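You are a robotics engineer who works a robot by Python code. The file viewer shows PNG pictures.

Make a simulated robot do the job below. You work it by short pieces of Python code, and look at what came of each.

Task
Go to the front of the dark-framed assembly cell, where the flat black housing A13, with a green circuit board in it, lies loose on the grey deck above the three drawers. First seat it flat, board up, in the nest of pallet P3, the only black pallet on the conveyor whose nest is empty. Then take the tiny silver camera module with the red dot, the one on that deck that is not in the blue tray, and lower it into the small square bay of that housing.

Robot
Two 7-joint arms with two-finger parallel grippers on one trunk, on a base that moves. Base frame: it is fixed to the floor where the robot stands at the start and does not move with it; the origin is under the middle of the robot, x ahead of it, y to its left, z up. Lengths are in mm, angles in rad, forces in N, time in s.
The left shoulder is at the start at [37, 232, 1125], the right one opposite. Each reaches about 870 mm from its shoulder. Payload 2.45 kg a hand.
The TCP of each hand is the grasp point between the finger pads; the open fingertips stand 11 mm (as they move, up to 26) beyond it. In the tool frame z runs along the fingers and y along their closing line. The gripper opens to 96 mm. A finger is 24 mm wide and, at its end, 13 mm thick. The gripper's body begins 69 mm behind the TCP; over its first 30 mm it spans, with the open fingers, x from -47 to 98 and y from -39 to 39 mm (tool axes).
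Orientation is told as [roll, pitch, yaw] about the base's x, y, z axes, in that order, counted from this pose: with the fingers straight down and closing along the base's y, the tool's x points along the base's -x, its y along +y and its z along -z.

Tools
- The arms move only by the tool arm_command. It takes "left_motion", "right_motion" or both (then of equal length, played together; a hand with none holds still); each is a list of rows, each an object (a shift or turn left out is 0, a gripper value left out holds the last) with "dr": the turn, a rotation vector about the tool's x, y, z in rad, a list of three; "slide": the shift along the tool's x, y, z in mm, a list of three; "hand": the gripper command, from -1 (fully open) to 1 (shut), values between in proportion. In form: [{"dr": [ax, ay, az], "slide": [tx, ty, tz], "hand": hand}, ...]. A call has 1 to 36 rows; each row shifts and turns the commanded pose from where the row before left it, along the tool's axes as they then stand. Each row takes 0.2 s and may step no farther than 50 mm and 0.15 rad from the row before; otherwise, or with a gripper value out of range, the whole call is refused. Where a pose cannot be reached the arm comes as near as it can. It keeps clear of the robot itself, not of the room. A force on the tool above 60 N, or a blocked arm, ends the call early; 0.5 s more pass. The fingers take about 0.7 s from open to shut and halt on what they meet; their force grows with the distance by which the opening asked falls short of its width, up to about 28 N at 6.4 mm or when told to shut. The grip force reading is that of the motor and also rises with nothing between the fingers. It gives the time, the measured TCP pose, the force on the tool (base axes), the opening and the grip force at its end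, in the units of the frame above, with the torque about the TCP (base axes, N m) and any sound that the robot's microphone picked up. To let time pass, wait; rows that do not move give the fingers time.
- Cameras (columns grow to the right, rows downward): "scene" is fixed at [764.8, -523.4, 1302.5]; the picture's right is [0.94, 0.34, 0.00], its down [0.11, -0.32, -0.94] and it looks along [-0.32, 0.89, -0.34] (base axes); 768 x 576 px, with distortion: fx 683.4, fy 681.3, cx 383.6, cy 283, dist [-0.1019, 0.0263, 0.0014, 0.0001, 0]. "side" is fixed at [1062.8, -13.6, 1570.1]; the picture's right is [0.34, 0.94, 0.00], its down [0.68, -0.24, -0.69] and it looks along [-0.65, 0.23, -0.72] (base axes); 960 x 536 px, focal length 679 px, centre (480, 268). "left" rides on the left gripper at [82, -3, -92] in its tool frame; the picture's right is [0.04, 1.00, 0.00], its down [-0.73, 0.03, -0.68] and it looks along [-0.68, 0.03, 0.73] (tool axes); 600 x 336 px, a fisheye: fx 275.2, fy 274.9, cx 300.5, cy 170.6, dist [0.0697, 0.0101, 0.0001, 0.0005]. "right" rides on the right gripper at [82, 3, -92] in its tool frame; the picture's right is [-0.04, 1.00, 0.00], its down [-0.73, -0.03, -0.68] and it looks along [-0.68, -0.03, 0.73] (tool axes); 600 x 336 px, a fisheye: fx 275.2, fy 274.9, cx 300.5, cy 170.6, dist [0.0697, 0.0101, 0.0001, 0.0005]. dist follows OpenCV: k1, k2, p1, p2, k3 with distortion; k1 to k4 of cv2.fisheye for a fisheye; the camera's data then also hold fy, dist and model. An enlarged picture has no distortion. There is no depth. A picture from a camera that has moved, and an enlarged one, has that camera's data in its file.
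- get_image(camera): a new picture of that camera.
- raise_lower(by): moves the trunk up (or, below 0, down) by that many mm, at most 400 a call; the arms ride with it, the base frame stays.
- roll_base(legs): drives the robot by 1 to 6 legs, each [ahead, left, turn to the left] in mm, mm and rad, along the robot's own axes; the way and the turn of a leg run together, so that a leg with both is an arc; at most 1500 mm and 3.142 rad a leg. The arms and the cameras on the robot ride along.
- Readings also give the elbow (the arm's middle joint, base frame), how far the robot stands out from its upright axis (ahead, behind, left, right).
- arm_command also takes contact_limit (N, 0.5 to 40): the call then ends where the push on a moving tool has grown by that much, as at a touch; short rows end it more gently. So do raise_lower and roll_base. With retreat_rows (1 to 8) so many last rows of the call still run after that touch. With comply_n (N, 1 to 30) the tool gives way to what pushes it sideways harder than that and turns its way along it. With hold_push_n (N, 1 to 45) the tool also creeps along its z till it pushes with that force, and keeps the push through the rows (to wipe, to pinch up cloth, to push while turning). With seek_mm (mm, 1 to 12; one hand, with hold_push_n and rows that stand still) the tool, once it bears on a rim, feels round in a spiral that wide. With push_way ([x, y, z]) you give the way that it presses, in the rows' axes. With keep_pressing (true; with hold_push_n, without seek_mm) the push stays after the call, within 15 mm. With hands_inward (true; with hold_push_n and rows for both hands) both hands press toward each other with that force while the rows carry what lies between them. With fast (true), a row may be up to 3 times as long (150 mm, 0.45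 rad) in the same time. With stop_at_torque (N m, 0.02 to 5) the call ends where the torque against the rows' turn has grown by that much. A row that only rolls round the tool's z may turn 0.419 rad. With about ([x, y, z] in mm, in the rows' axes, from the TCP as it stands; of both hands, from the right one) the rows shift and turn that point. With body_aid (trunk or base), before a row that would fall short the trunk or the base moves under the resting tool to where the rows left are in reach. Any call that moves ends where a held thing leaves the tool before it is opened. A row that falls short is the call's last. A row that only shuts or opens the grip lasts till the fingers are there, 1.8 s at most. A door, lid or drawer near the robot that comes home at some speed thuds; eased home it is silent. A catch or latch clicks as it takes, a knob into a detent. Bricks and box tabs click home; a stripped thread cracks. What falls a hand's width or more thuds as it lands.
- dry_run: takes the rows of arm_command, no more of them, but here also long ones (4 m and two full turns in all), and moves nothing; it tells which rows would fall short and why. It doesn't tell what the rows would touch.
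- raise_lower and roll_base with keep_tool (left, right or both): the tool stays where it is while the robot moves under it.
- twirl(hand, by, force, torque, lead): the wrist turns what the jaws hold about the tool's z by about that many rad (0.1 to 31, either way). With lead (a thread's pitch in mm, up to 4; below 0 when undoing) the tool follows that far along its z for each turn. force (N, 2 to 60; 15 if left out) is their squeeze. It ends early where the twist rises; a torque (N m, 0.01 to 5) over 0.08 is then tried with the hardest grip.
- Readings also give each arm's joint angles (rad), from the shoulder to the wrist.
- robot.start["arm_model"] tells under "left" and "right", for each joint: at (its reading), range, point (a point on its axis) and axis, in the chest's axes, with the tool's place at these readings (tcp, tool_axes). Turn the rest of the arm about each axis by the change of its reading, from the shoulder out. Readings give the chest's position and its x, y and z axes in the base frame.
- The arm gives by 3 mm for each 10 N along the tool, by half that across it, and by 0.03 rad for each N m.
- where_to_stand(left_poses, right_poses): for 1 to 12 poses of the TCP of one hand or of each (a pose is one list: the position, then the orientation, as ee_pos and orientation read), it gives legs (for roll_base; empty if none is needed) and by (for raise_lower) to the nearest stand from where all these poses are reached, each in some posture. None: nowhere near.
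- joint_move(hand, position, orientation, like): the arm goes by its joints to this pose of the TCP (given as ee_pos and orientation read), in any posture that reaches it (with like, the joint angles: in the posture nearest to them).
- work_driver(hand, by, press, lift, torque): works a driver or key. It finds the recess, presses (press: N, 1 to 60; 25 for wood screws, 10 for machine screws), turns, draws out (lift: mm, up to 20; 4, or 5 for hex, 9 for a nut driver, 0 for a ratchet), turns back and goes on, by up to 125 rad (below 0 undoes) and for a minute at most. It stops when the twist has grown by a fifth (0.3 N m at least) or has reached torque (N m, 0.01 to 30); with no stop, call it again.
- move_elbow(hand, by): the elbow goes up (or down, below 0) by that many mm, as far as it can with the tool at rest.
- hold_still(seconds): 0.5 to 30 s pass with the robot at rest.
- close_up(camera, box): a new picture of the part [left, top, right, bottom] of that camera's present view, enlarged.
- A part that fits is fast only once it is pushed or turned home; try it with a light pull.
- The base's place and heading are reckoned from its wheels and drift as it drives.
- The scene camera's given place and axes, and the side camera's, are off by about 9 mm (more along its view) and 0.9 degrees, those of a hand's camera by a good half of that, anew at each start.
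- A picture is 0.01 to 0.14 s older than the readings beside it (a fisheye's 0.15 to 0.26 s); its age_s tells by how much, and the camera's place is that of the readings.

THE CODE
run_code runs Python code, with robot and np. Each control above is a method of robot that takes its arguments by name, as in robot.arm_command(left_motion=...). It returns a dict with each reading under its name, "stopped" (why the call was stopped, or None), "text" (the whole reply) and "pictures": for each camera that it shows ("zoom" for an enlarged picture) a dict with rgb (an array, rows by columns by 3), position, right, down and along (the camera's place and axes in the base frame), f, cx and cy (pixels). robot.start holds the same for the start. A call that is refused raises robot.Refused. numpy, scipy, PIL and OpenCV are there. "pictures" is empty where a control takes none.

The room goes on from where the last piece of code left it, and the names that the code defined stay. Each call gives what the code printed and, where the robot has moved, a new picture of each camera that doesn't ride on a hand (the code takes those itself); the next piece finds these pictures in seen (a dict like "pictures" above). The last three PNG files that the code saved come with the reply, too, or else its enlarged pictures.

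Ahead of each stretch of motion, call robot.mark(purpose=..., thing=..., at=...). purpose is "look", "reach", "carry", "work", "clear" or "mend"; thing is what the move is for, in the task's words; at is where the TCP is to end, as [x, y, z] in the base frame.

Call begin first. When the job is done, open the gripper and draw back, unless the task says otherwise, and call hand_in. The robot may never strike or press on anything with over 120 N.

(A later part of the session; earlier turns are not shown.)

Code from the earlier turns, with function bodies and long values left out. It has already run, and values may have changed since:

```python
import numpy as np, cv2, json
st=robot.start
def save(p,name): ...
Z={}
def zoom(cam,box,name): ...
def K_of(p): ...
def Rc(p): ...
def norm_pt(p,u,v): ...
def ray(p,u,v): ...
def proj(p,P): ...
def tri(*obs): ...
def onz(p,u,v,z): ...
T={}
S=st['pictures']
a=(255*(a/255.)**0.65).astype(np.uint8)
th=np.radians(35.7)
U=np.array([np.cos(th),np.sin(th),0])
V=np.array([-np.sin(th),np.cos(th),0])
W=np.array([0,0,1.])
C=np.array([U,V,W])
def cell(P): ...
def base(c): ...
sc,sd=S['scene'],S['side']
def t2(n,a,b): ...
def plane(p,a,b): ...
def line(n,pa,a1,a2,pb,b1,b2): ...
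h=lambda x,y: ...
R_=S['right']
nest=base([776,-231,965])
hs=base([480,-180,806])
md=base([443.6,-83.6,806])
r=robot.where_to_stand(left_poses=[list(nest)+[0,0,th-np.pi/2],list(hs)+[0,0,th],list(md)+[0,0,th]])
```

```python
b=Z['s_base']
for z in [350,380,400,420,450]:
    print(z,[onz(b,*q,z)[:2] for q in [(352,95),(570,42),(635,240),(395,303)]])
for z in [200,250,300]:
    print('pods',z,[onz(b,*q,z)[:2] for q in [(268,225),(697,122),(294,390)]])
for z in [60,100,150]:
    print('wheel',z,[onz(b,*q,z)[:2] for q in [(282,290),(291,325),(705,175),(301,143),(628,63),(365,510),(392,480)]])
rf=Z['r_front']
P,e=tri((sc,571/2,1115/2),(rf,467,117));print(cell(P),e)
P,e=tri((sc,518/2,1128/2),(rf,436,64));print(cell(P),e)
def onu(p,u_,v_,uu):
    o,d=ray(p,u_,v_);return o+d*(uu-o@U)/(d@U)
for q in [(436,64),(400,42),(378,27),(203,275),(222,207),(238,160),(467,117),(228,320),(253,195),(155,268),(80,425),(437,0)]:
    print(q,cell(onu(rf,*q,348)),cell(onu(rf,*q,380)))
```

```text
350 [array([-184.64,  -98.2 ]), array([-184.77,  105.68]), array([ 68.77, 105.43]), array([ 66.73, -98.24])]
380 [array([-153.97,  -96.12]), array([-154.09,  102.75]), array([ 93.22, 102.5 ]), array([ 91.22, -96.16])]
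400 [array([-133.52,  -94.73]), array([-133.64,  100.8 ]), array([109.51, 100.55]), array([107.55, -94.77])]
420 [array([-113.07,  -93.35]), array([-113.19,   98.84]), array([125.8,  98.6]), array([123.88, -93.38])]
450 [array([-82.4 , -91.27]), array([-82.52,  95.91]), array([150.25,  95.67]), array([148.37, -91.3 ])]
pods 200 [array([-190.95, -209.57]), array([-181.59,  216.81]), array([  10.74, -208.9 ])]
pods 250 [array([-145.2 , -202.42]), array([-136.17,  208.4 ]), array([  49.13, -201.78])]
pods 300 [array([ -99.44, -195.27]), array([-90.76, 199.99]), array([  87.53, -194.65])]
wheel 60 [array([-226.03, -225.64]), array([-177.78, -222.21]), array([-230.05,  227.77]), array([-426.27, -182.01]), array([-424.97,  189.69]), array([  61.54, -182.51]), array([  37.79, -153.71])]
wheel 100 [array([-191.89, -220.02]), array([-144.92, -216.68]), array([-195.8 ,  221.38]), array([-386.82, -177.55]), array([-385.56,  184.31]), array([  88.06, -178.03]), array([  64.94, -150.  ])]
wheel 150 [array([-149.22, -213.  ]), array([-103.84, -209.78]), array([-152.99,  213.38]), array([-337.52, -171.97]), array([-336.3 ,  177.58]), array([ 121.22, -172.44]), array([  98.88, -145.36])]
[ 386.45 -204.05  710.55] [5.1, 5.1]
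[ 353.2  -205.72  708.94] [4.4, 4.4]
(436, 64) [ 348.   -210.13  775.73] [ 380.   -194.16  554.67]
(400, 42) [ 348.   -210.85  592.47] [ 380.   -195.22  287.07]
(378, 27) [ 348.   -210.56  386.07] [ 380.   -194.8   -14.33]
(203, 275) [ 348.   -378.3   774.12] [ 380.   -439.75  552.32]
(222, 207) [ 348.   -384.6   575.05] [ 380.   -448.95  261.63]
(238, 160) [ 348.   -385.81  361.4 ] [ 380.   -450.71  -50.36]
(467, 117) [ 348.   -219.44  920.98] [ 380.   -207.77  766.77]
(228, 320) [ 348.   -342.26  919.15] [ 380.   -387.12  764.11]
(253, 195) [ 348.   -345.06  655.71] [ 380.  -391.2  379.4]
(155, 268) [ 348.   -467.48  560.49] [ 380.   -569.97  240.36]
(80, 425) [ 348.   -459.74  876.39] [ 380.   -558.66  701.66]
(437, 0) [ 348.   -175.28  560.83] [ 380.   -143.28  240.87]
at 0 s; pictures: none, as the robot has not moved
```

```python
zoom('side',[445,288,476,316],'s_m')
zoom('scene',[295,433,331,460],'c_m')
zoom('left',[195,8,233,44],'l_m')
for q in [(621,183),(375,85),(668,130)]: print('shelf',onz(sd,*q,0),cell(onz(sd,*q,0)))
```

```text
s_m {'position': array([1062.8,  -13.6, 1570.1]), 'right': array([0.34, 0.94, 0.  ]), 'down': array([ 0.68, -0.24, -0.69]), 'along': array([-0.65,  0.23, -0.72]), 'f': 10868.3, 'cx': 792.0, 'cy': -276.0, 'age_s': 0.096, 'rgb': (536, 960, 3)}
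c_m {'position': array([ 764.8, -523.4, 1302.5]), 'right': array([0.94, 0.34, 0.  ]), 'down': array([ 0.11, -0.32, -0.94]), 'along': array([-0.32,  0.89, -0.34]), 'f': 10182.7, 'cx': 1443.1, 'cy': -2170.3, 'age_s': 0.091, 'rgb': (576, 768, 3)}
l_m {'position': array([ 310.5,  330.3, 1259.3]), 'right': array([-0.04,  1.  , -0.  ]), 'down': array([0.73, 0.03, 0.68]), 'along': array([ 0.68,  0.03, -0.73]), 'f': 2238.2, 'cx': 1088.8, 'cy': 1616.3, 'age_s': 0.244, 'rgb': (600, 600, 3)}
shelf [-588.14 1122.09    0.  ] [ 177.16 1254.44    0.  ]
shelf [-1542.48   435.95     0.  ] [-998.23 1254.13    0.  ]
shelf [-822.14 1455.25    0.  ] [ 181.55 1661.54    0.  ]
at 0 s; pictures: s_m.png, c_m.png, l_m.png
```

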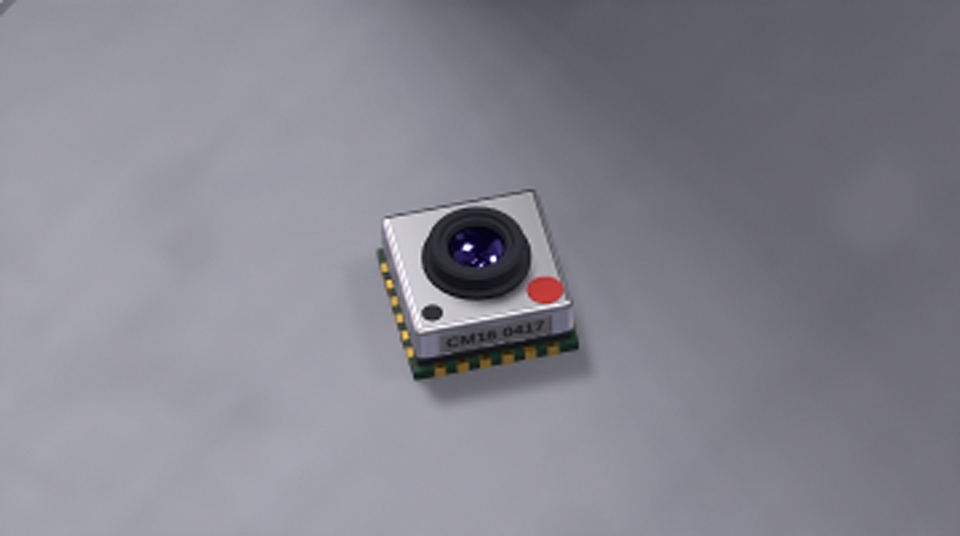

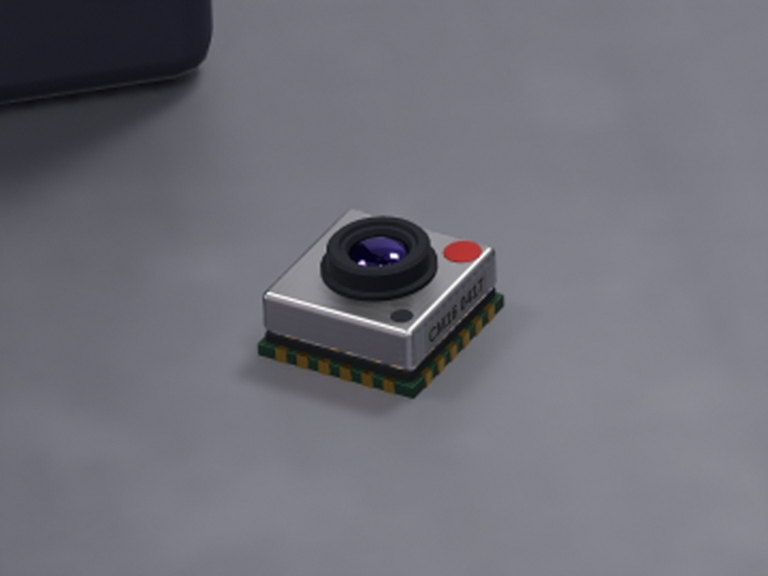

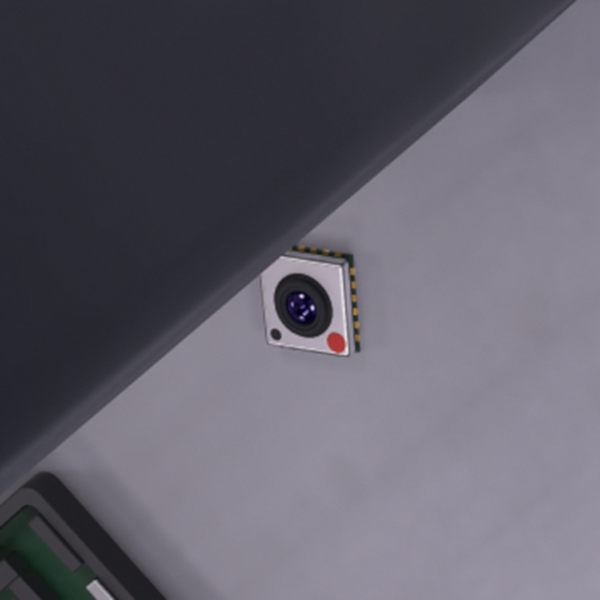

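```python
def t3(n,pa,a,pb,b):
    P,e=tri((Z[pa],*a),(Z[pb],*b)); T[n]=P; print(n,P,cell(P),e); return P
t3('m_top_a','s_m',(384,217),'c_m',(263,296))
t3('m_top_b','s_m',(417,335),'c_m',(411,336))
t3('m_top_c','s_m',(573,304),'c_m',(497,247))
t3('m_top_d','s_m',(535,189),'c_m',(353,208))
t3('m_pcb_a','s_m',(376,250),'c_m',(258,343))
t3('m_pcb_b','s_m',(413,373),'c_m',(413,388))
t3('m_pcb_c','s_m',(578,341),'c_m',(505,294))
t3('m_bot_b','s_m',(414,381),'c_m',(413,399))
t3('m_lens','s_m',(476,245),'c_m',(379,247))
zoom('side',[405,322,460,366],'s_bay')
zoom('scene',[312,462,365,508],'c_bay')
zoom('side',[400,320,488,386],'s_h2')
```

```text
m_top_a [399.52 181.71 784.35] [430.48 -85.58 784.35] [1.1, 1.1]
m_top_b [415.04 179.93 784.73] [442.04 -96.08 784.73] [1.1, 1.1]
m_top_c [416.49 195.11 784.95] [452.08 -84.6  784.95] [1.2, 1.2]
m_top_d [401.51 196.36 785.02] [440.65 -74.84 785.02] [1.1, 1.1]
m_pcb_a [399.35 180.81 779.86] [429.82 -86.21 779.86] [1.2, 1.2]
m_pcb_b [415.36 179.29 779.78] [441.93 -96.78 779.78] [1.1, 1.1]
m_pcb_c [416.99 195.37 779.95] [452.64 -84.67 779.95] [1.1, 1.1]
m_bot_b [415.29 179.38 778.54] [441.93 -96.67 778.54] [1.2, 1.2]
m_lens [408.16 188.19 787.28] [441.27 -85.35 787.28] [1.2, 1.2]
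s_bay {'position': array([1062.8,  -13.6, 1570.1]), 'right': array([0.34, 0.94, 0.  ]), 'down': array([ 0.68, -0.24, -0.69]), 'along': array([-0.65,  0.23, -0.72]), 'f': 8274.7, 'cx': 1058.6, 'cy': -657.8, 'age_s': 0.096, 'rgb': (536, 960, 3)}
c_bay {'position': array([ 764.8, -523.4, 1302.5]), 'right': array([0.94, 0.34, 0.  ]), 'down': array([ 0.11, -0.32, -0.94]), 'along': array([-0.32,  0.89, -0.34]), 'f': 8301.1, 'cx': 937.5, 'cy': -2194.5, 'age_s': 0.091, 'rgb': (576, 768, 3)}
s_h2 {'position': array([1062.8,  -13.6, 1570.1]), 'right': array([0.34, 0.94, 0.  ]), 'down': array([ 0.68, -0.24, -0.69]), 'along': array([-0.65,  0.23, -0.72]), 'f': 5516.5, 'cx': 772.4, 'cy': -422.3, 'age_s': 0.096, 'rgb': (536, 960, 3)}
at 0 s; pictures: s_bay.png, c_bay.png, s_h2.png
```

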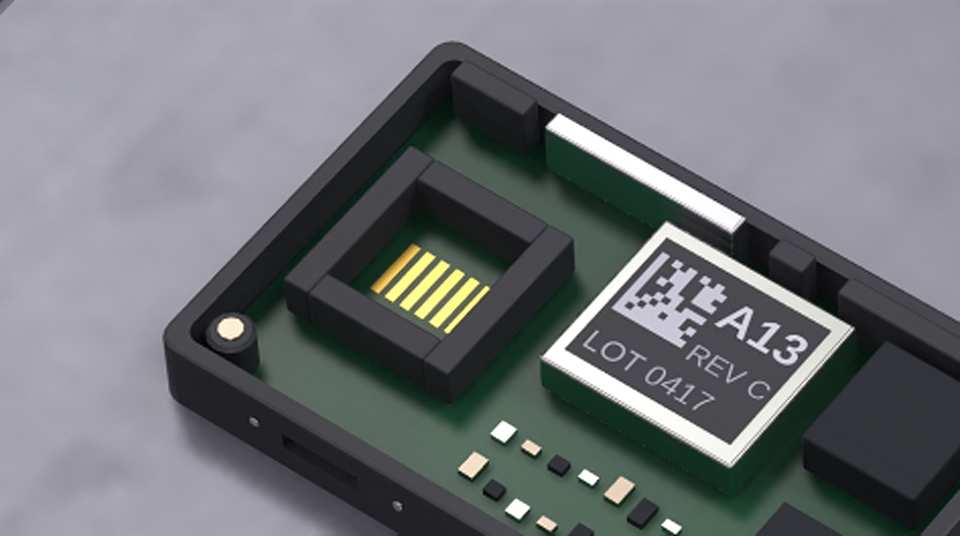

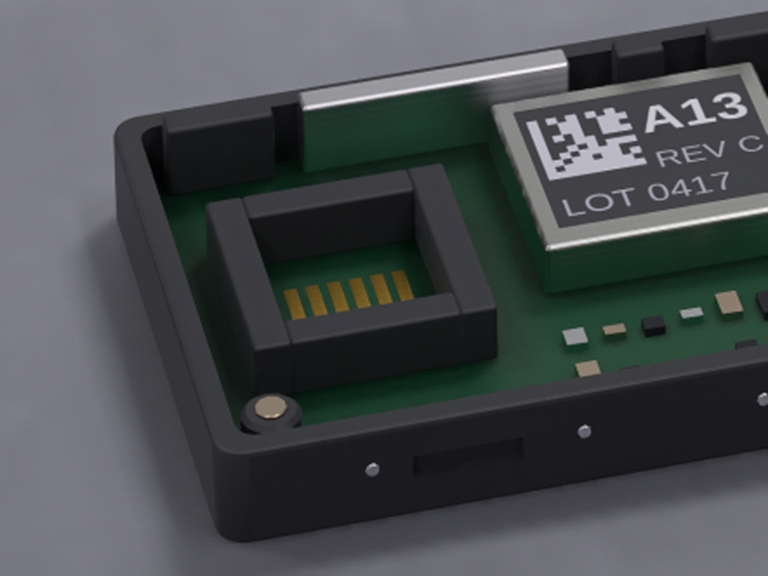

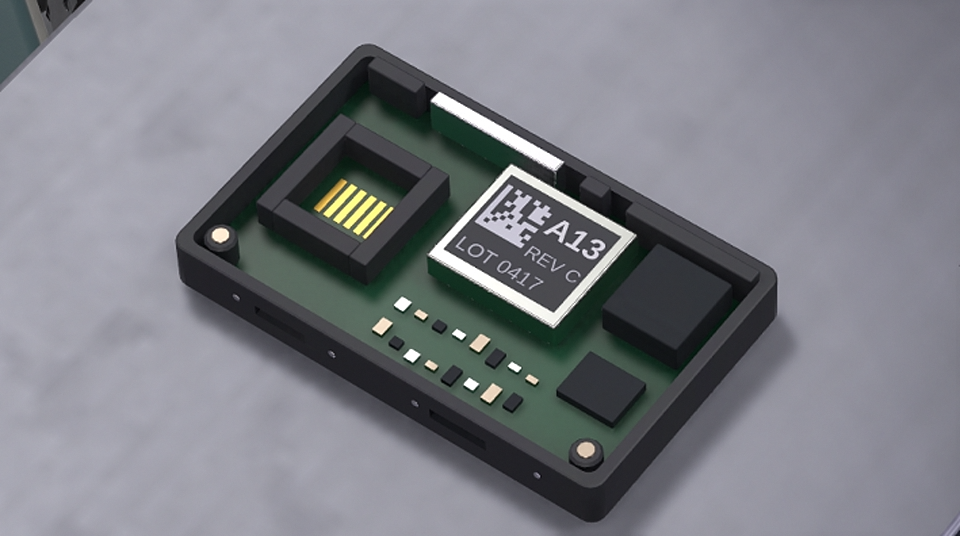

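```python
t3('bay_o_TL','s_bay',(413,146),'c_bay',(207,204))
t3('bay_o_TR','s_bay',(575,238),'c_bay',(443,165))
t3('bay_o_BR','s_bay',(449,376),'c_bay',(494,308))
t3('bay_o_BL','s_bay',(286,279),'c_bay',(251,350))
t3('bay_i_TL','s_bay',(417,179),'c_bay',(250,220))
t3('bay_i_BR','s_bay',(441,339),'c_bay',(453,293))
t3('bay_floor_TL','s_bay',(417,210),'c_bay',(252,266))
t3('bay_floor_oBR','s_bay',(449,405),'c_bay',(496,357))
t3('h_screw1','s_bay',(230,328),'c_bay',(270.5,407))
def ortho(p,cu,cv_,z,half=(60,40),s=8,gamma=0.6,ang=0):
    # top view in cell axes: right = +u, up = +v
    w,h_=int(2*half[0]*s),int(2*half[1]*s)
    jj,ii=np.meshgrid(np.arange(w),np.arange(h_))
    a=(jj-w/2)/s;b=-(ii-h_/2)/s
    uu=cu+a*np.cos(ang)-b*np.sin(ang);vv=cv_+a*np.sin(ang)+b*np.cos(ang)
    P=np.stack([uu,vv,np.full_like(uu,z)],-1).reshape(-1,3)@C
    c=(P-p['position'])@Rc(p).T
    if p.get('model'): q=proj(p,P)
    else: q=c[:,:2]/c[:,2:]*p['f']+[p['cx'],p['cy']]
    q=q.reshape(h_,w,2).astype(np.float32)
    im=cv2.remap(p['rgb'],q[...,0],q[...,1],cv2.INTER_CUBIC)
    return (255*(im/255.)**gamma).astype(np.uint8)
save(np.vstack([ortho(Z['s_h2'],480,-180,789.5),ortho(Z['c_h'],480,-180,789.5)]),'o1.png')
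p=robot.close_up(camera='side',box=[575,372,695,490])['pictures']['zoom'];Z['s_n']=p
p=robot.close_up(camera='scene',box=[545,325,660,390])['pictures']['zoom'];Z['c_n']=p
save(np.hstack([ortho(Z['s_n'],776,-231,938,(45,60)),ortho(Z['c_n'],776,-231,938,(45,60))]),'o2.png')
```

```text
bay_o_TL [454.76 121.52 788.36] [ 440.21 -166.69  788.36] [0.7, 0.7]
bay_o_TR [474.72 135.63 788.46] [ 464.66 -166.88  788.46] [0.6, 0.6]
bay_o_BR [488.76 115.78 788.22] [ 464.47 -191.19  788.22] [0.8, 0.8]
bay_o_BL [468.55 101.75 788.01] [ 439.87 -190.79  788.01] [0.7, 0.7]
bay_i_TL [459.93 120.5  788.48] [ 443.82 -170.53  788.48] [0.6, 0.6]
bay_i_BR [483.92 116.31 788.65] [ 460.85 -187.93  788.65] [0.5, 0.5]
bay_floor_TL [460.26 120.08 783.22] [ 443.84 -171.06  783.22] [0.7, 0.7]
bay_floor_oBR [488.93 115.44 782.77] [ 464.42 -191.57  782.77] [0.6, 0.6]
h_screw1 [474.24  93.38 788.89] [ 439.61 -200.9   788.89] [0.5, 0.5]
at 0 s; pictures: o1.png, o2.png
```

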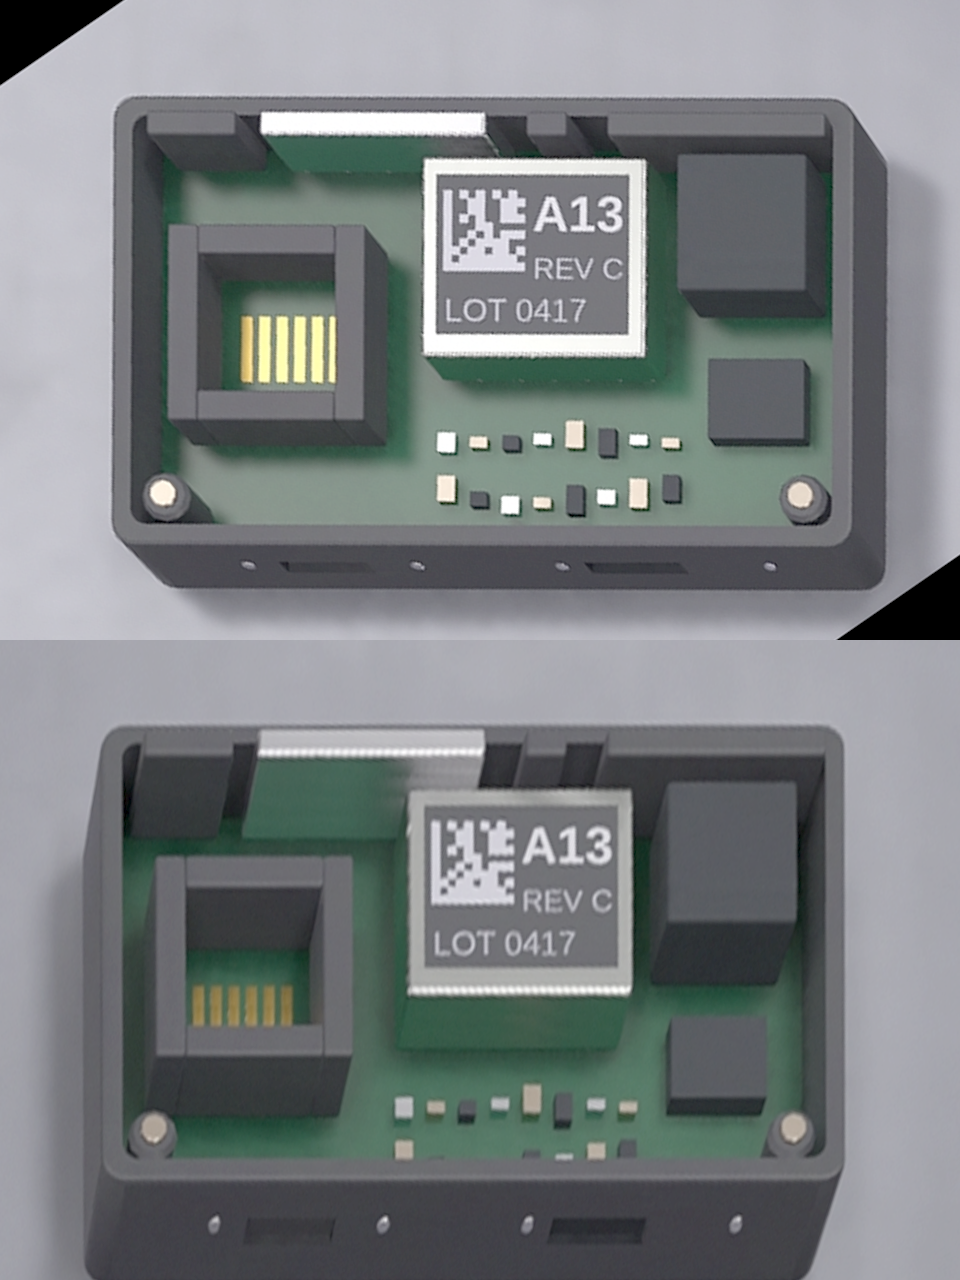

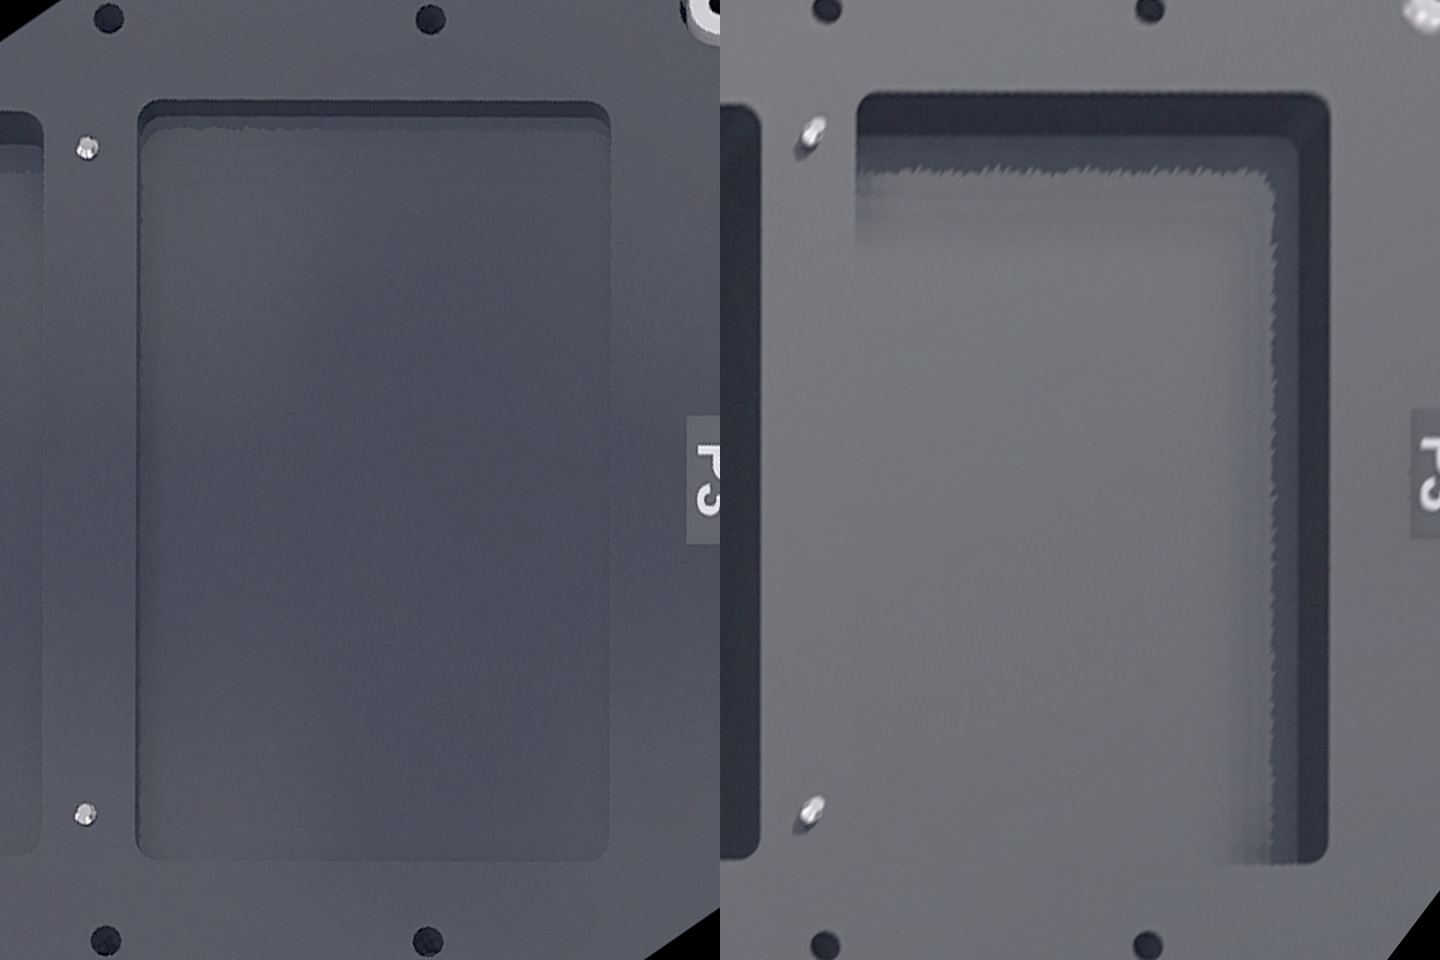

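```python
zoom('scene',[90,0,300,260],'c_g')
zoom('side',[150,0,350,175],'s_g')
zoom('right',[130,130,500,290],'r_g')
```

```text
c_g {'position': array([ 764.8, -523.4, 1302.5]), 'right': array([0.94, 0.34, 0.  ]), 'down': array([ 0.11, -0.32, -0.94]), 'along': array([-0.32,  0.89, -0.34]), 'f': 1447.3, 'cx': 795.3, 'cy': 624.9, 'age_s': 0.091, 'rgb': (576, 768, 3)}
s_g {'position': array([1062.8,  -13.6, 1570.1]), 'right': array([0.34, 0.94, 0.  ]), 'down': array([ 0.68, -0.24, -0.69]), 'along': array([-0.65,  0.23, -0.72]), 'f': 2080.5, 'cx': 1184.5, 'cy': 820.8, 'age_s': 0.096, 'rgb': (536, 960, 3)}
r_g {'position': array([ 369. ,  -36.3, 1256. ]), 'right': array([ 0.04,  1.  , -0.  ]), 'down': array([ 0.73, -0.03,  0.68]), 'along': array([ 0.68, -0.03, -0.74]), 'f': 370.1, 'cx': 269.6, 'cy': 232.8, 'age_s': 0.213, 'rgb': (600, 600, 3)}
at 0 s; pictures: c_g.png, s_g.png, r_g.png
```

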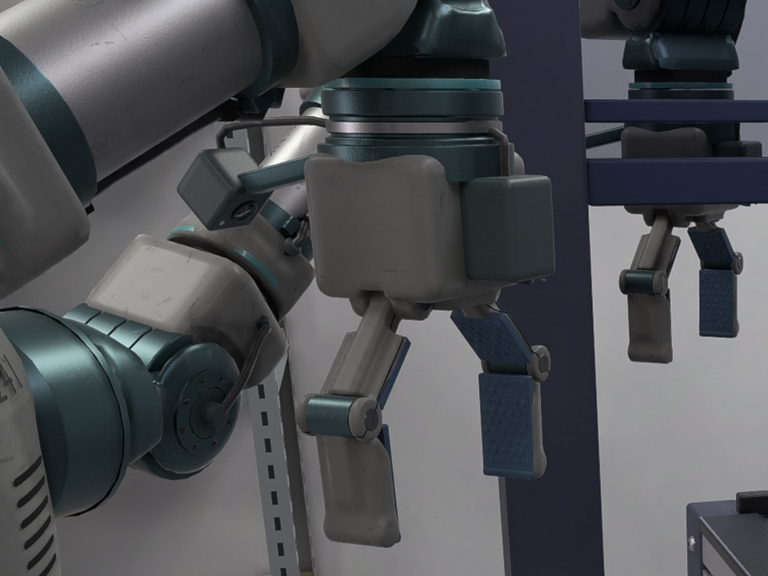

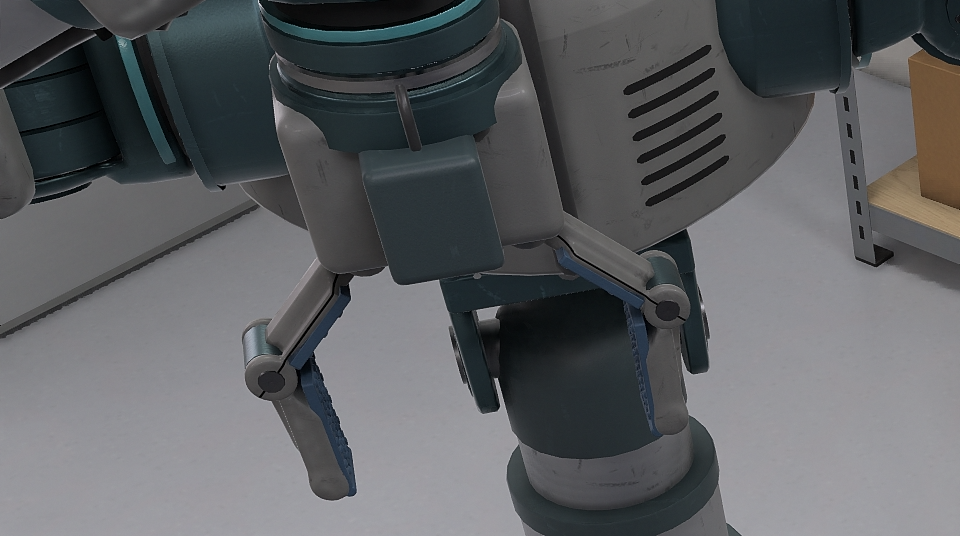

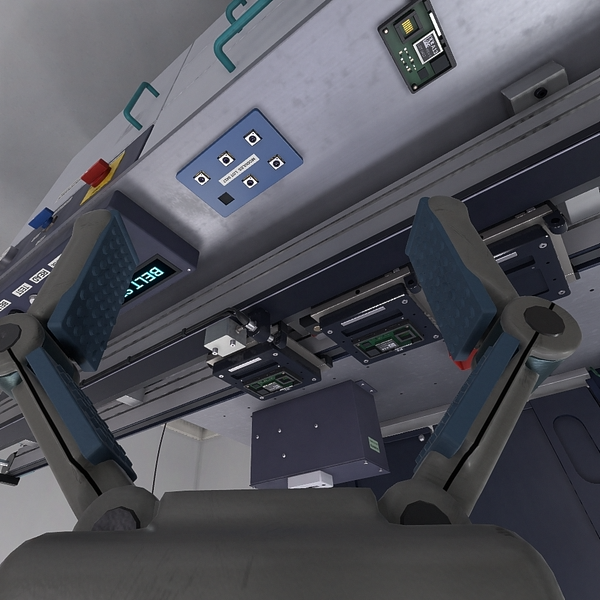

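```python
from scipy.spatial.transform import Rotation as Rot
R0=np.diag([-1.,1,-1])
def Rof(o): return Rot.from_euler('xyz',o).as_matrix()@R0
def eul(R): return Rot.from_matrix(R@R0).as_euler('xyz')
p0=np.array(st['right_ee_pos']);Rr=Rof(st['right_orientation'])
for n,a,b_ in [('knuckle -y',(372,420),(271,382)),('knuckle +y',(546,362),(667,311)),('pad +y tip',(533,479),(655,434)),('body corner',(455,290),(325,268)),('bump',(520,281),(398,282)),('bump2',(554,268),(502,268))]:
    P,e=tri((Z['c_g'],*a),(Z['s_g'],*b_)); print(n,Rr.T@(P-p0),e)
rg=Z['r_g']
def ontool(p,u,v,ax,val,p0,Rr):
    o,d=ray(p,u,v);o=Rr.T@(o-p0);d=Rr.T@d;return o+d*(val-o[ax])/d[ax]
for q,y in [((112,208),-48),((139,262),-48),((421,197),48),((404,252),48),((96,371),-48),((455,362),48)]:
    print(q,ontool(rg,*q,1,y,p0,Rr))
for q in [(544,319),(428,515),(116,522)]: print(ontool(rg,*q,0,12.5,p0,Rr))
AM=st['arm_model']['right']
def fk(q,AM=AM):
    R=np.eye(3);t=np.zeros(3);pts=[]
    for i in range(7):
        pt=np.array(AM['point'][i]);ax=np.array(AM['axis'][i])
        pts.append(R@pt+t)
        Ri=Rot.from_rotvec(ax/np.linalg.norm(ax)*(q[i]-AM['at'][i])).as_matrix()
        t=t+R@(pt-Ri@pt);R=R@Ri
    return R@np.array(AM['tcp'])+t,R@np.array(AM['tool_axes']).T,np.array(pts)
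CA=np.array(st['chest axes']).T;CP=np.array(st['chest position'])
p,R,pts=fk(AM['at']);print(CA@p+CP,CA@R,pts@CA.T+CP)
for e in [0.035,0.3,0.6,0.9,1.2,2.0,2.5]:
    q=list(AM['at']);q[3]=e;pts=fk(q)[2];print(e,np.linalg.norm(pts[5]-pts[1]))
```

```text
knuckle -y [ -1.09 -56.34 -35.45] [0.1, 0.1]
knuckle +y [ -3.04  66.46 -36.67] [0.7, 0.7]
pad +y tip [ 0.16 54.63 11.69] [0.0, 0.0]
body corner [-20.28 -28.29 -79.51] [1.2, 1.2]
bump [-35.98  -8.92 -80.74] [0.6, 0.6]
bump2 [-35.28  20.02 -81.05] [1.2, 1.2]
(112, 208) [ 11.34 -48.    -2.78]
(139, 262) [-16.49 -48.    -0.15]
(421, 197) [11.59 48.   -2.57]
(404, 252) [-13.09  48.    -2.12]
(96, 371) [-13.85 -48.   -43.77]
(455, 362) [ -7.54  48.   -46.54]
[ 12.5   60.61 -47.54]
[ 12.5   25.41 -81.3 ]
[ 12.5  -22.07 -81.8 ]
[ 446.1   -43.71 1165.95] [[-1.  0.  0.]
 [ 0.  1.  0.]
 [-0.  0. -1.]] [[  37.   -161.7  1124.94]
 [  36.99 -232.6  1124.96]
 [ 130.77 -264.95 1152.41]
 [ 355.25 -313.31 1229.4 ]
 [ 402.9  -233.92 1280.58]
 [ 445.54  -43.86 1372.54]
 [ 445.74  -43.75 1317.53]]
0.035 660.909128339328
0.3 661.6402418748106
0.6 648.5001308847139
0.9 620.8214127310173
1.2 579.2292926203168
2.0 408.3839464158091
2.5 267.0285665444322
at 0 s; pictures: none, as the robot has not moved
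```

```python
from scipy.spatial.transform import Slerp
def Rz(a): return Rot.from_rotvec([0,0,a]).as_matrix()
def Rtool(yaw_cell_deg,lean_deg=0):
    # lean>0: the upper part of the tool leans toward the tool's -x (away from the hand camera)
    return Rz(th+np.radians(yaw_cell_deg))@Rot.from_rotvec([0,np.radians(lean_deg),0]).as_matrix()@R0
def rows_of(p,R,poses,hands=None):
    rows=[]
    for i,(p1,R1) in enumerate(poses):
        r={'slide':[float(x) for x in R.T@(p1-p)],'dr':[float(x) for x in Rot.from_matrix(R.T@R1).as_rotvec()]}
        if hands is not None and hands[i] is not None: r['hand']=float(hands[i])
        rows.append(r);p,R=p1,R1
    return rows
def Vm(a): return np.eye(2) if abs(a)<1e-9 else np.array([[np.sin(a),-(1-np.cos(a))],[1-np.cos(a),np.sin(a)]])/a
print(cell(-Rtool(-132,9)[:,2]),cell(Rtool(-132,9)[:,0]))
job=[([480,-180,900],0,0),([480,-180,805],0,0),([500,-200,1000],-10,0),([777,-231,1000],-90,0),([777,-231,960],-90,0),([777,-231,1000],-90,0),([500,-150,990],-125,9),([445,-95,850],-132,9),([441,-85,808],-132,9),([490,-140,1000],-125,9),([778,-207,1000],-90,9),([778,-207,970],-90,9),([778,-207,1020],-90,9),([520,-330,1080],-60,0)]
def trial(a0,phi,cc):
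    hd=th+np.radians(phi);c=base([cc[0],cc[1],0]);a1=hd-a0
    leg=np.linalg.solve(Vm(a1),(Rz(-a0)@c)[:2]);print('leg',leg,a1)
    pw,Rw=Rz(a0)@p0,Rz(a0)@Rr;poses=[]
    for s in np.linspace(0,1,7)[1:]:
        cs=Rz(a0)@np.r_[Vm(a1*s)@(leg*s),0];Rb=Rz(a0+a1*s)
        poses.append((Rb.T@(pw-cs),Rb.T@Rw))
    for P,y,l in job: poses.append((Rb.T@(base(P)-c),Rb.T@Rtool(y,l)))
    r=robot.dry_run(right_motion=rows_of(p0,Rr,poses));print(r)
    return leg,a1
trial(0.26,55,(-10,-270))
trial(0.0,55,(-10,-270))
```

```text
[-0.1  -0.12  0.99] [0.66 0.73 0.16]
leg [ -95.78 -274.73] 1.323013631558857
{'stopped': None, 'text': 'every row is in reach', 'every row is in reach': '', 'pictures': {}}
leg [ -61.32 -294.28] 1.583013631558857
{'stopped': None, 'text': 'every row is in reach', 'every row is in reach': '', 'pictures': {}}
at 0 s; pictures: scene, side
```

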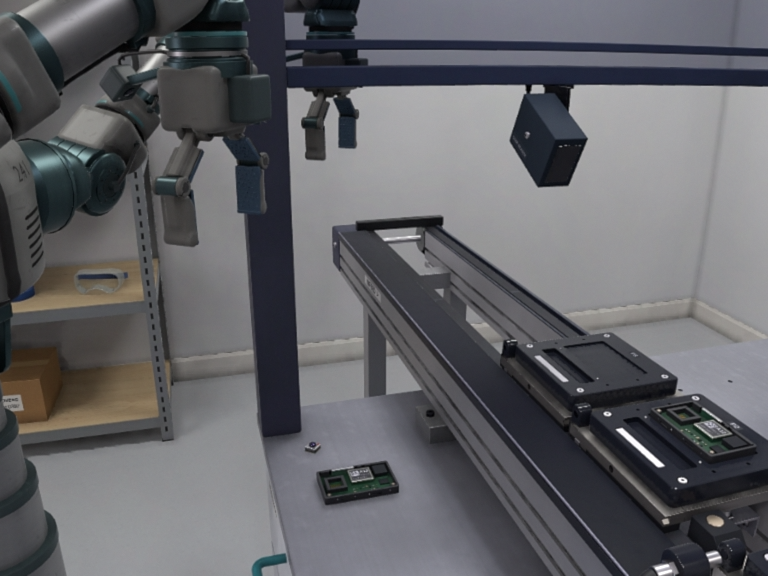

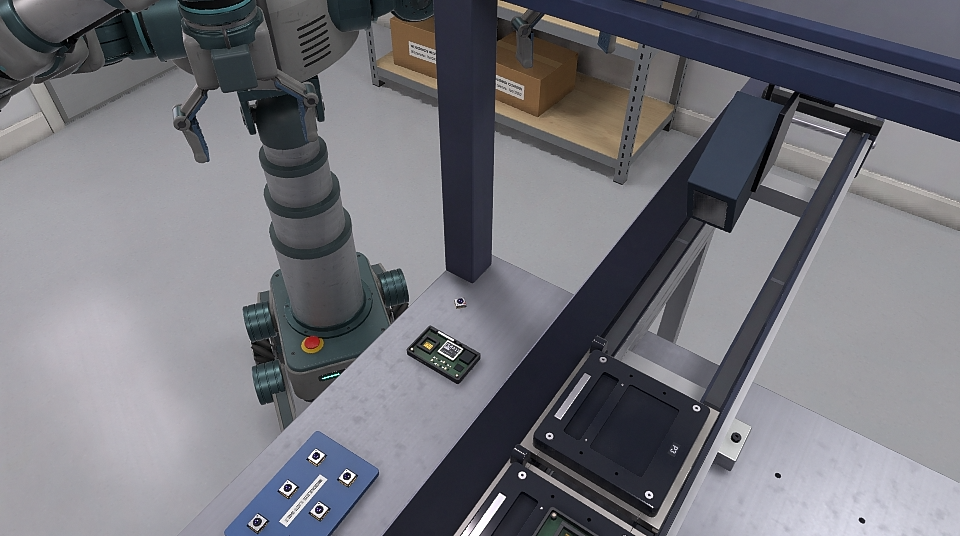

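```python
LOG=[]
def show(r):
    global last
    last=r
    p=np.array(r['right_ee_pos']);R=Rof(r['right_orientation'])
    print('t',r['clock'],'stopped',r['stopped'],'| cell',cell(p),'ori',np.degrees(np.array(r['right_orientation'])-[0,0,th]),'| F',cell(r['right_contact_force']),'Tq',r['right_ft_torque'],'open',r['right_opening'],r['right_grip_force'])
    print('   q',r['right_joint angles'],'elbow',cell(r['right_elbow']),'base',r['robot x, y, heading'],'chest',r['chest position'])
robot.mark(purpose='reach',thing='front of the assembly cell, housing A13',at=[float(x) for x in Rz(0.26)@p0])
r=robot.roll_base(legs=[[0,0,0.26]]);show(r)
if not r['stopped']:
    r=robot.roll_base(legs=[[-95.8,-274.7,1.323]],keep_tool='right');show(r)
print(r['text'])
```

```text
t 1.5 stopped None | cell [ 405.88 -201.52 1164.  ] ori [ -0.06   0.11 -21.03] | F [ 1.41 -0.27  0.1 ] Tq [0.01, -0.01, -0.01] open 96.1 0.1
   q [1.937, 0.321, -1.21, 1.553, -1.283, 2.012, -1.794] elbow [ 217.95 -419.52 1230.5 ] base [1.7, -0.5, 0.255] chest [19.6, 6.6, 1124.3]
t 12.6 stopped None | cell [ 405.89 -196.35 1162.8 ] ori [ -0.06   0.17 -20.92] | F [0.35 0.49 0.6 ] Tq [-0.02, 0.06, 0.02] open 96.1 0.0
   q [2.281, 1.206, -1.414, 2.173, -0.913, 2.016, -0.684] elbow [ 521.06 -453.36 1217.4 ] base [146.6, -221.2, 1.574] chest [146.5, -201.1, 1125.3]
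clock: 12.6
left_ee_pos: [-188.3, 168.2, 1165.8]
left_orientation: [0.001, 0.003, 1.576]
left_contact_force: [0.1, -0.6, -0.7]
left_ft_torque: [-0.05, -0.04, 0.01]
left_opening: 96.0
left_grip_force: 0.0
left_joint angles: [-0.129, 2.271, 0.552, 1.862, 2.297, -1.593, 0.574]
left_elbow: [-338.0, -114.5, 1347.4]
right_ee_pos: [444.2, 77.4, 1162.8]
right_orientation: [-0.001, 0.003, 0.258]
right_contact_force: [0.0, 0.6, 0.6]
right_ft_torque: [-0.02, 0.06, 0.02]
right_opening: 96.1
right_grip_force: 0.0
right_joint angles: [2.281, 1.206, -1.414, 2.173, -0.913, 2.016, -0.684]
right_elbow: [687.7, -64.1, 1217.4]
trunk travel left (down, up): [-293.0, 273.0]
robot x, y, heading: [146.6, -221.2, 1.574]
stands out: [445.0, 313.0, 567.0, 613.0]
chest position: [146.5, -201.1, 1125.3]
chest axes: [[-0.0055, 0.9964, -0.0841], [-1.0, -0.0055, 0.0002], [-0.0002, 0.0841, 0.9965]]
cut short: leg 1
at 13 s; pictures: scene, side
```

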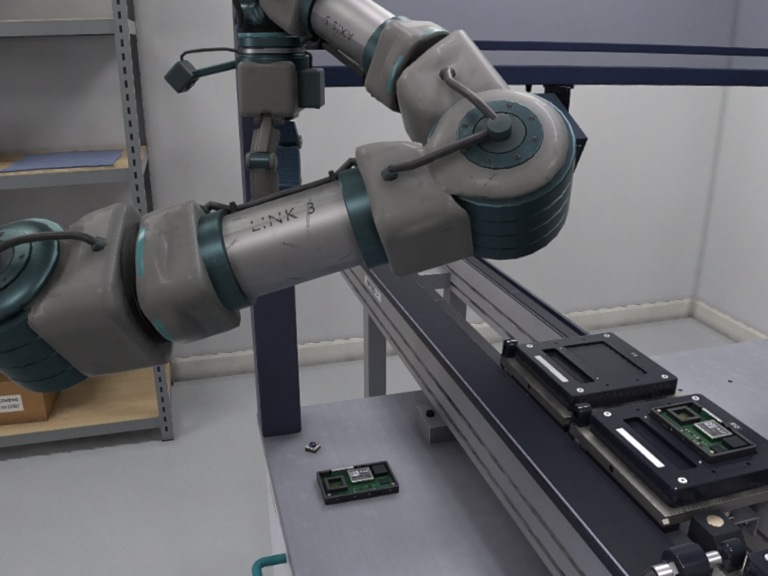

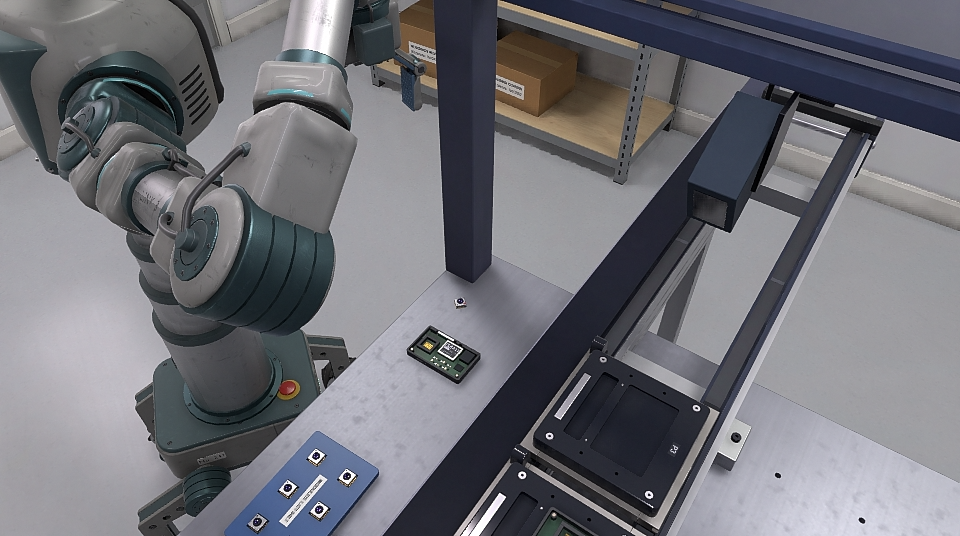

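```python
def zoom_at(cam,Pc,rad,name,P0=None):
    # enlarged picture round a point (cell axes) with radius rad mm
    p=P0 or robot.get_image(camera=cam)['pictures'][cam]
    P=base(Pc);q=proj(p,P)[0];d=np.linalg.norm(P-p['position']);w=p['f']*rad/d
    H,Wd=p['rgb'].shape[:2]
    box=[int(max(0,q[0]-w)),int(max(0,q[1]-w)),int(min(Wd,q[0]+w+1)),int(min(H,q[1]+w+1))]
    z=robot.close_up(camera=cam,box=box)['pictures']['zoom'];z['cam']=cam
    z['tcp']=np.array(last['right_ee_pos']);z['R']=Rof(last['right_orientation'])
    Z[name]=z;save(z,name+'.png');return z
r=robot.get_image(camera='right');p=r['pictures']['right'];print(r.keys())
im=cv2.resize(p['rgb'],None,fx=2,fy=2,interpolation=cv2.INTER_CUBIC)
for k in ['h_screw1','h_screw2','p_s1','p_s2','p_s3','p_s4','m_lens']:
    q=proj(p,T[k])[0]*2;cv2.circle(im,(int(q[0]),int(q[1])),3,(255,0,0),-1)
save(im,'a.png')
zoom_at('right',[470,-150,789],90,'r1_h');zoom_at('right',[765,-231,938],85,'r1_p');
```

```text
dict_keys(['stopped', 'text', 'taken', 'pictures'])
at 13 s; pictures: a.png, r1_h.png, r1_p.png
```

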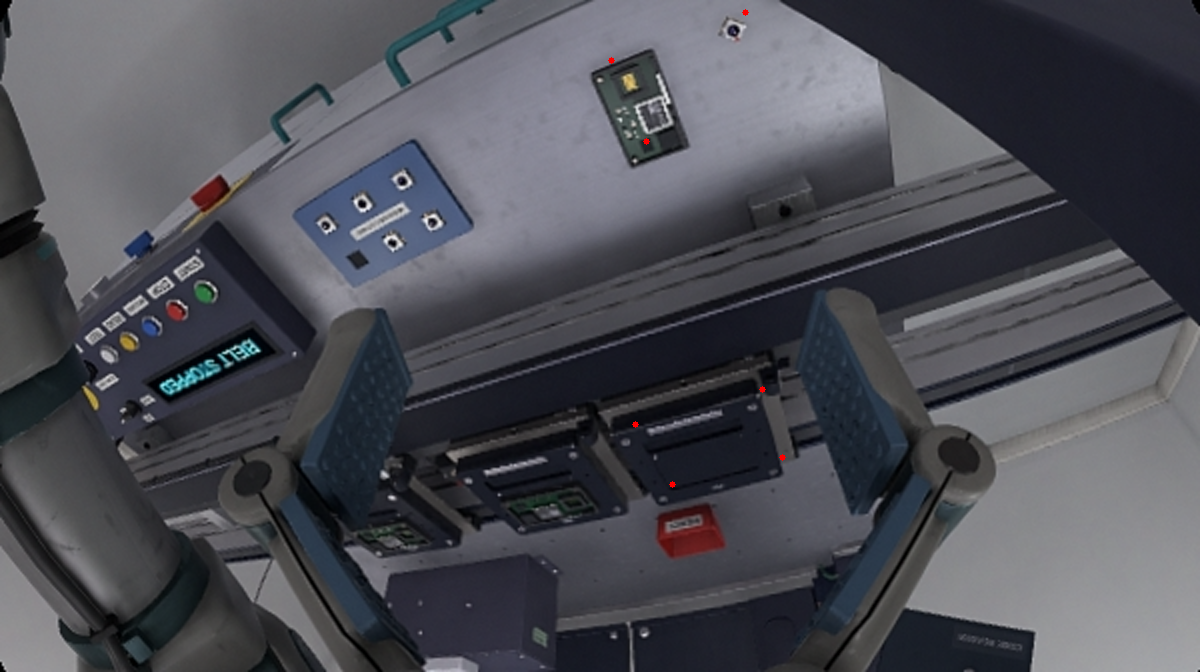

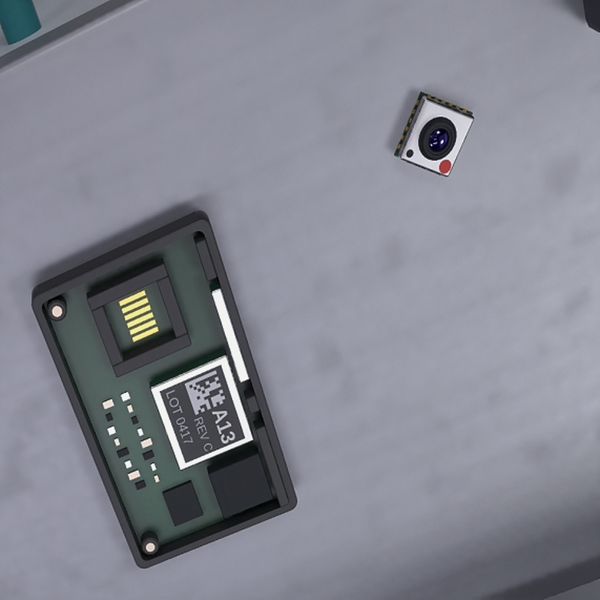

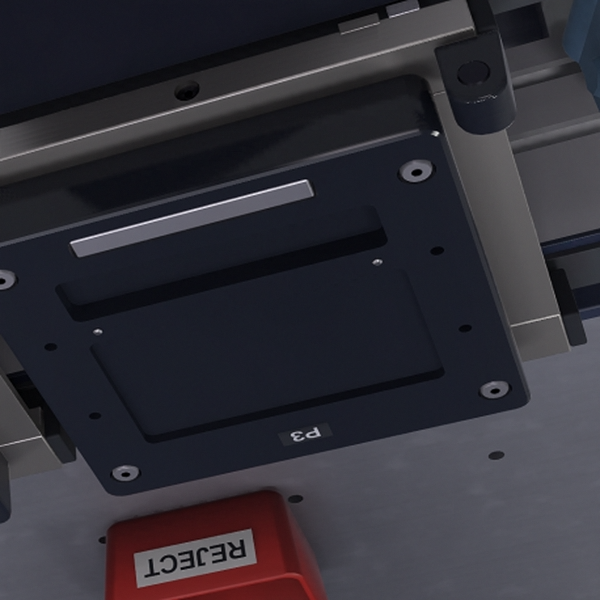

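```python
from scipy.interpolate import BSpline
cmd=[np.array(last['right_ee_pos']),Rof(last['right_orientation'])]
def hand_of(w): return 1-2*w/96.
def path(pts,R1,n=None,rot_span=(0,1),step=42,R_start=None):
    # B-spline through control points (base frame) from the commanded pose, eased
    P=np.array([cmd[0]]+[np.array(x,float) for x in pts]);k=min(3,len(P)-1) if len(P)!=4 else 2
    k=min(k,2)
    kn=np.r_[[0]*k,np.linspace(0,1,len(P)-k+1),[1]*k];sp=BSpline(kn,P,k)
    X=sp(np.linspace(0,1,400));L=np.r_[0,np.cumsum(np.linalg.norm(np.diff(X,axis=0),axis=1))]
    rv=Rot.from_matrix(cmd[1].T@R1).as_rotvec()
    nn=n or 1
    while True:
        t=np.arange(1,nn+1)/nn;s=0.25*t+0.75*(t*t*(3-2*t))
        ps=np.stack([np.interp(s*L[-1],L,X[:,i]) for i in range(3)],1)
        a=np.clip((t-rot_span[0])/(rot_span[1]-rot_span[0]),0,1);a=0.4*a+0.6*a*a*(3-2*a)
        if np.max(np.diff(np.r_[0,s]))*L[-1]<=step and np.max(np.diff(np.r_[0,a]))*np.linalg.norm(rv)<=0.145: break
        nn+=1
    return [(ps[i],cmd[1]@Rot.from_rotvec(rv*a[i]).as_matrix()) for i in range(nn)]
def go(poses,hands=None,dry=False,**kw):
    global cmd
    rows=rows_of(cmd[0],cmd[1],poses,hands)
    if dry: print(len(rows),robot.dry_run(right_motion=rows)['text']);return
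    r=robot.arm_command(right_motion=rows,**kw);show(r)
    if r['stopped']: cmd=[np.array(r['right_ee_pos']),Rof(r['right_orientation'])]
    else: cmd=[poses[-1][0].copy(),poses[-1][1].copy()]
    extra=[l for l in r['text'].split('\n') if not l.startswith(('left_','right_','clock','trunk','robot x','stands','chest'))]
    print('   rows',len(rows),'cmd',cell(cmd[0]),extra)
    return r
tgt=base([485,-190,860])
ps=path([base([480,-190,1000]),tgt],Rtool(0),rot_span=(0,0.85))
go(ps,dry=True)
robot.mark(purpose='reach',thing='housing A13',at=[float(x) for x in base([485,-190,812])])
n=len(ps);r=go(ps,[hand_of(96-22*min(1,(i+1)/5)) for i in range(n)])
zoom_at('side',[480,-180,820],85,'s2');zoom_at('scene',[480,-180,820],85,'c2');zoom_at('right',[485,-190,820],75,'r2');
```

```text
11 every row is in reach
t 15.7 stopped None | cell [ 483.02 -190.82  861.9 ] ori [-0.11  0.   -0.  ] | F [ 0.57 -0.41 -0.3 ] Tq [-0.02, -0.03, -0.02] open 73.5 0.0
   q [1.705, 1.443, -1.813, 2.262, -1.689, 1.421, -1.361] elbow [ 517.37 -502.54 1124.3 ] base [146.6, -221.1, 1.574] chest [146.7, -201.0, 1125.3]
   rows 11 cmd [ 485. -190.  860.] ["right joints allow a turn about the tool's z of: [4.363, -1.571]"]
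at 16 s; pictures: scene, side, s2.png, c2.png, r2.png
```

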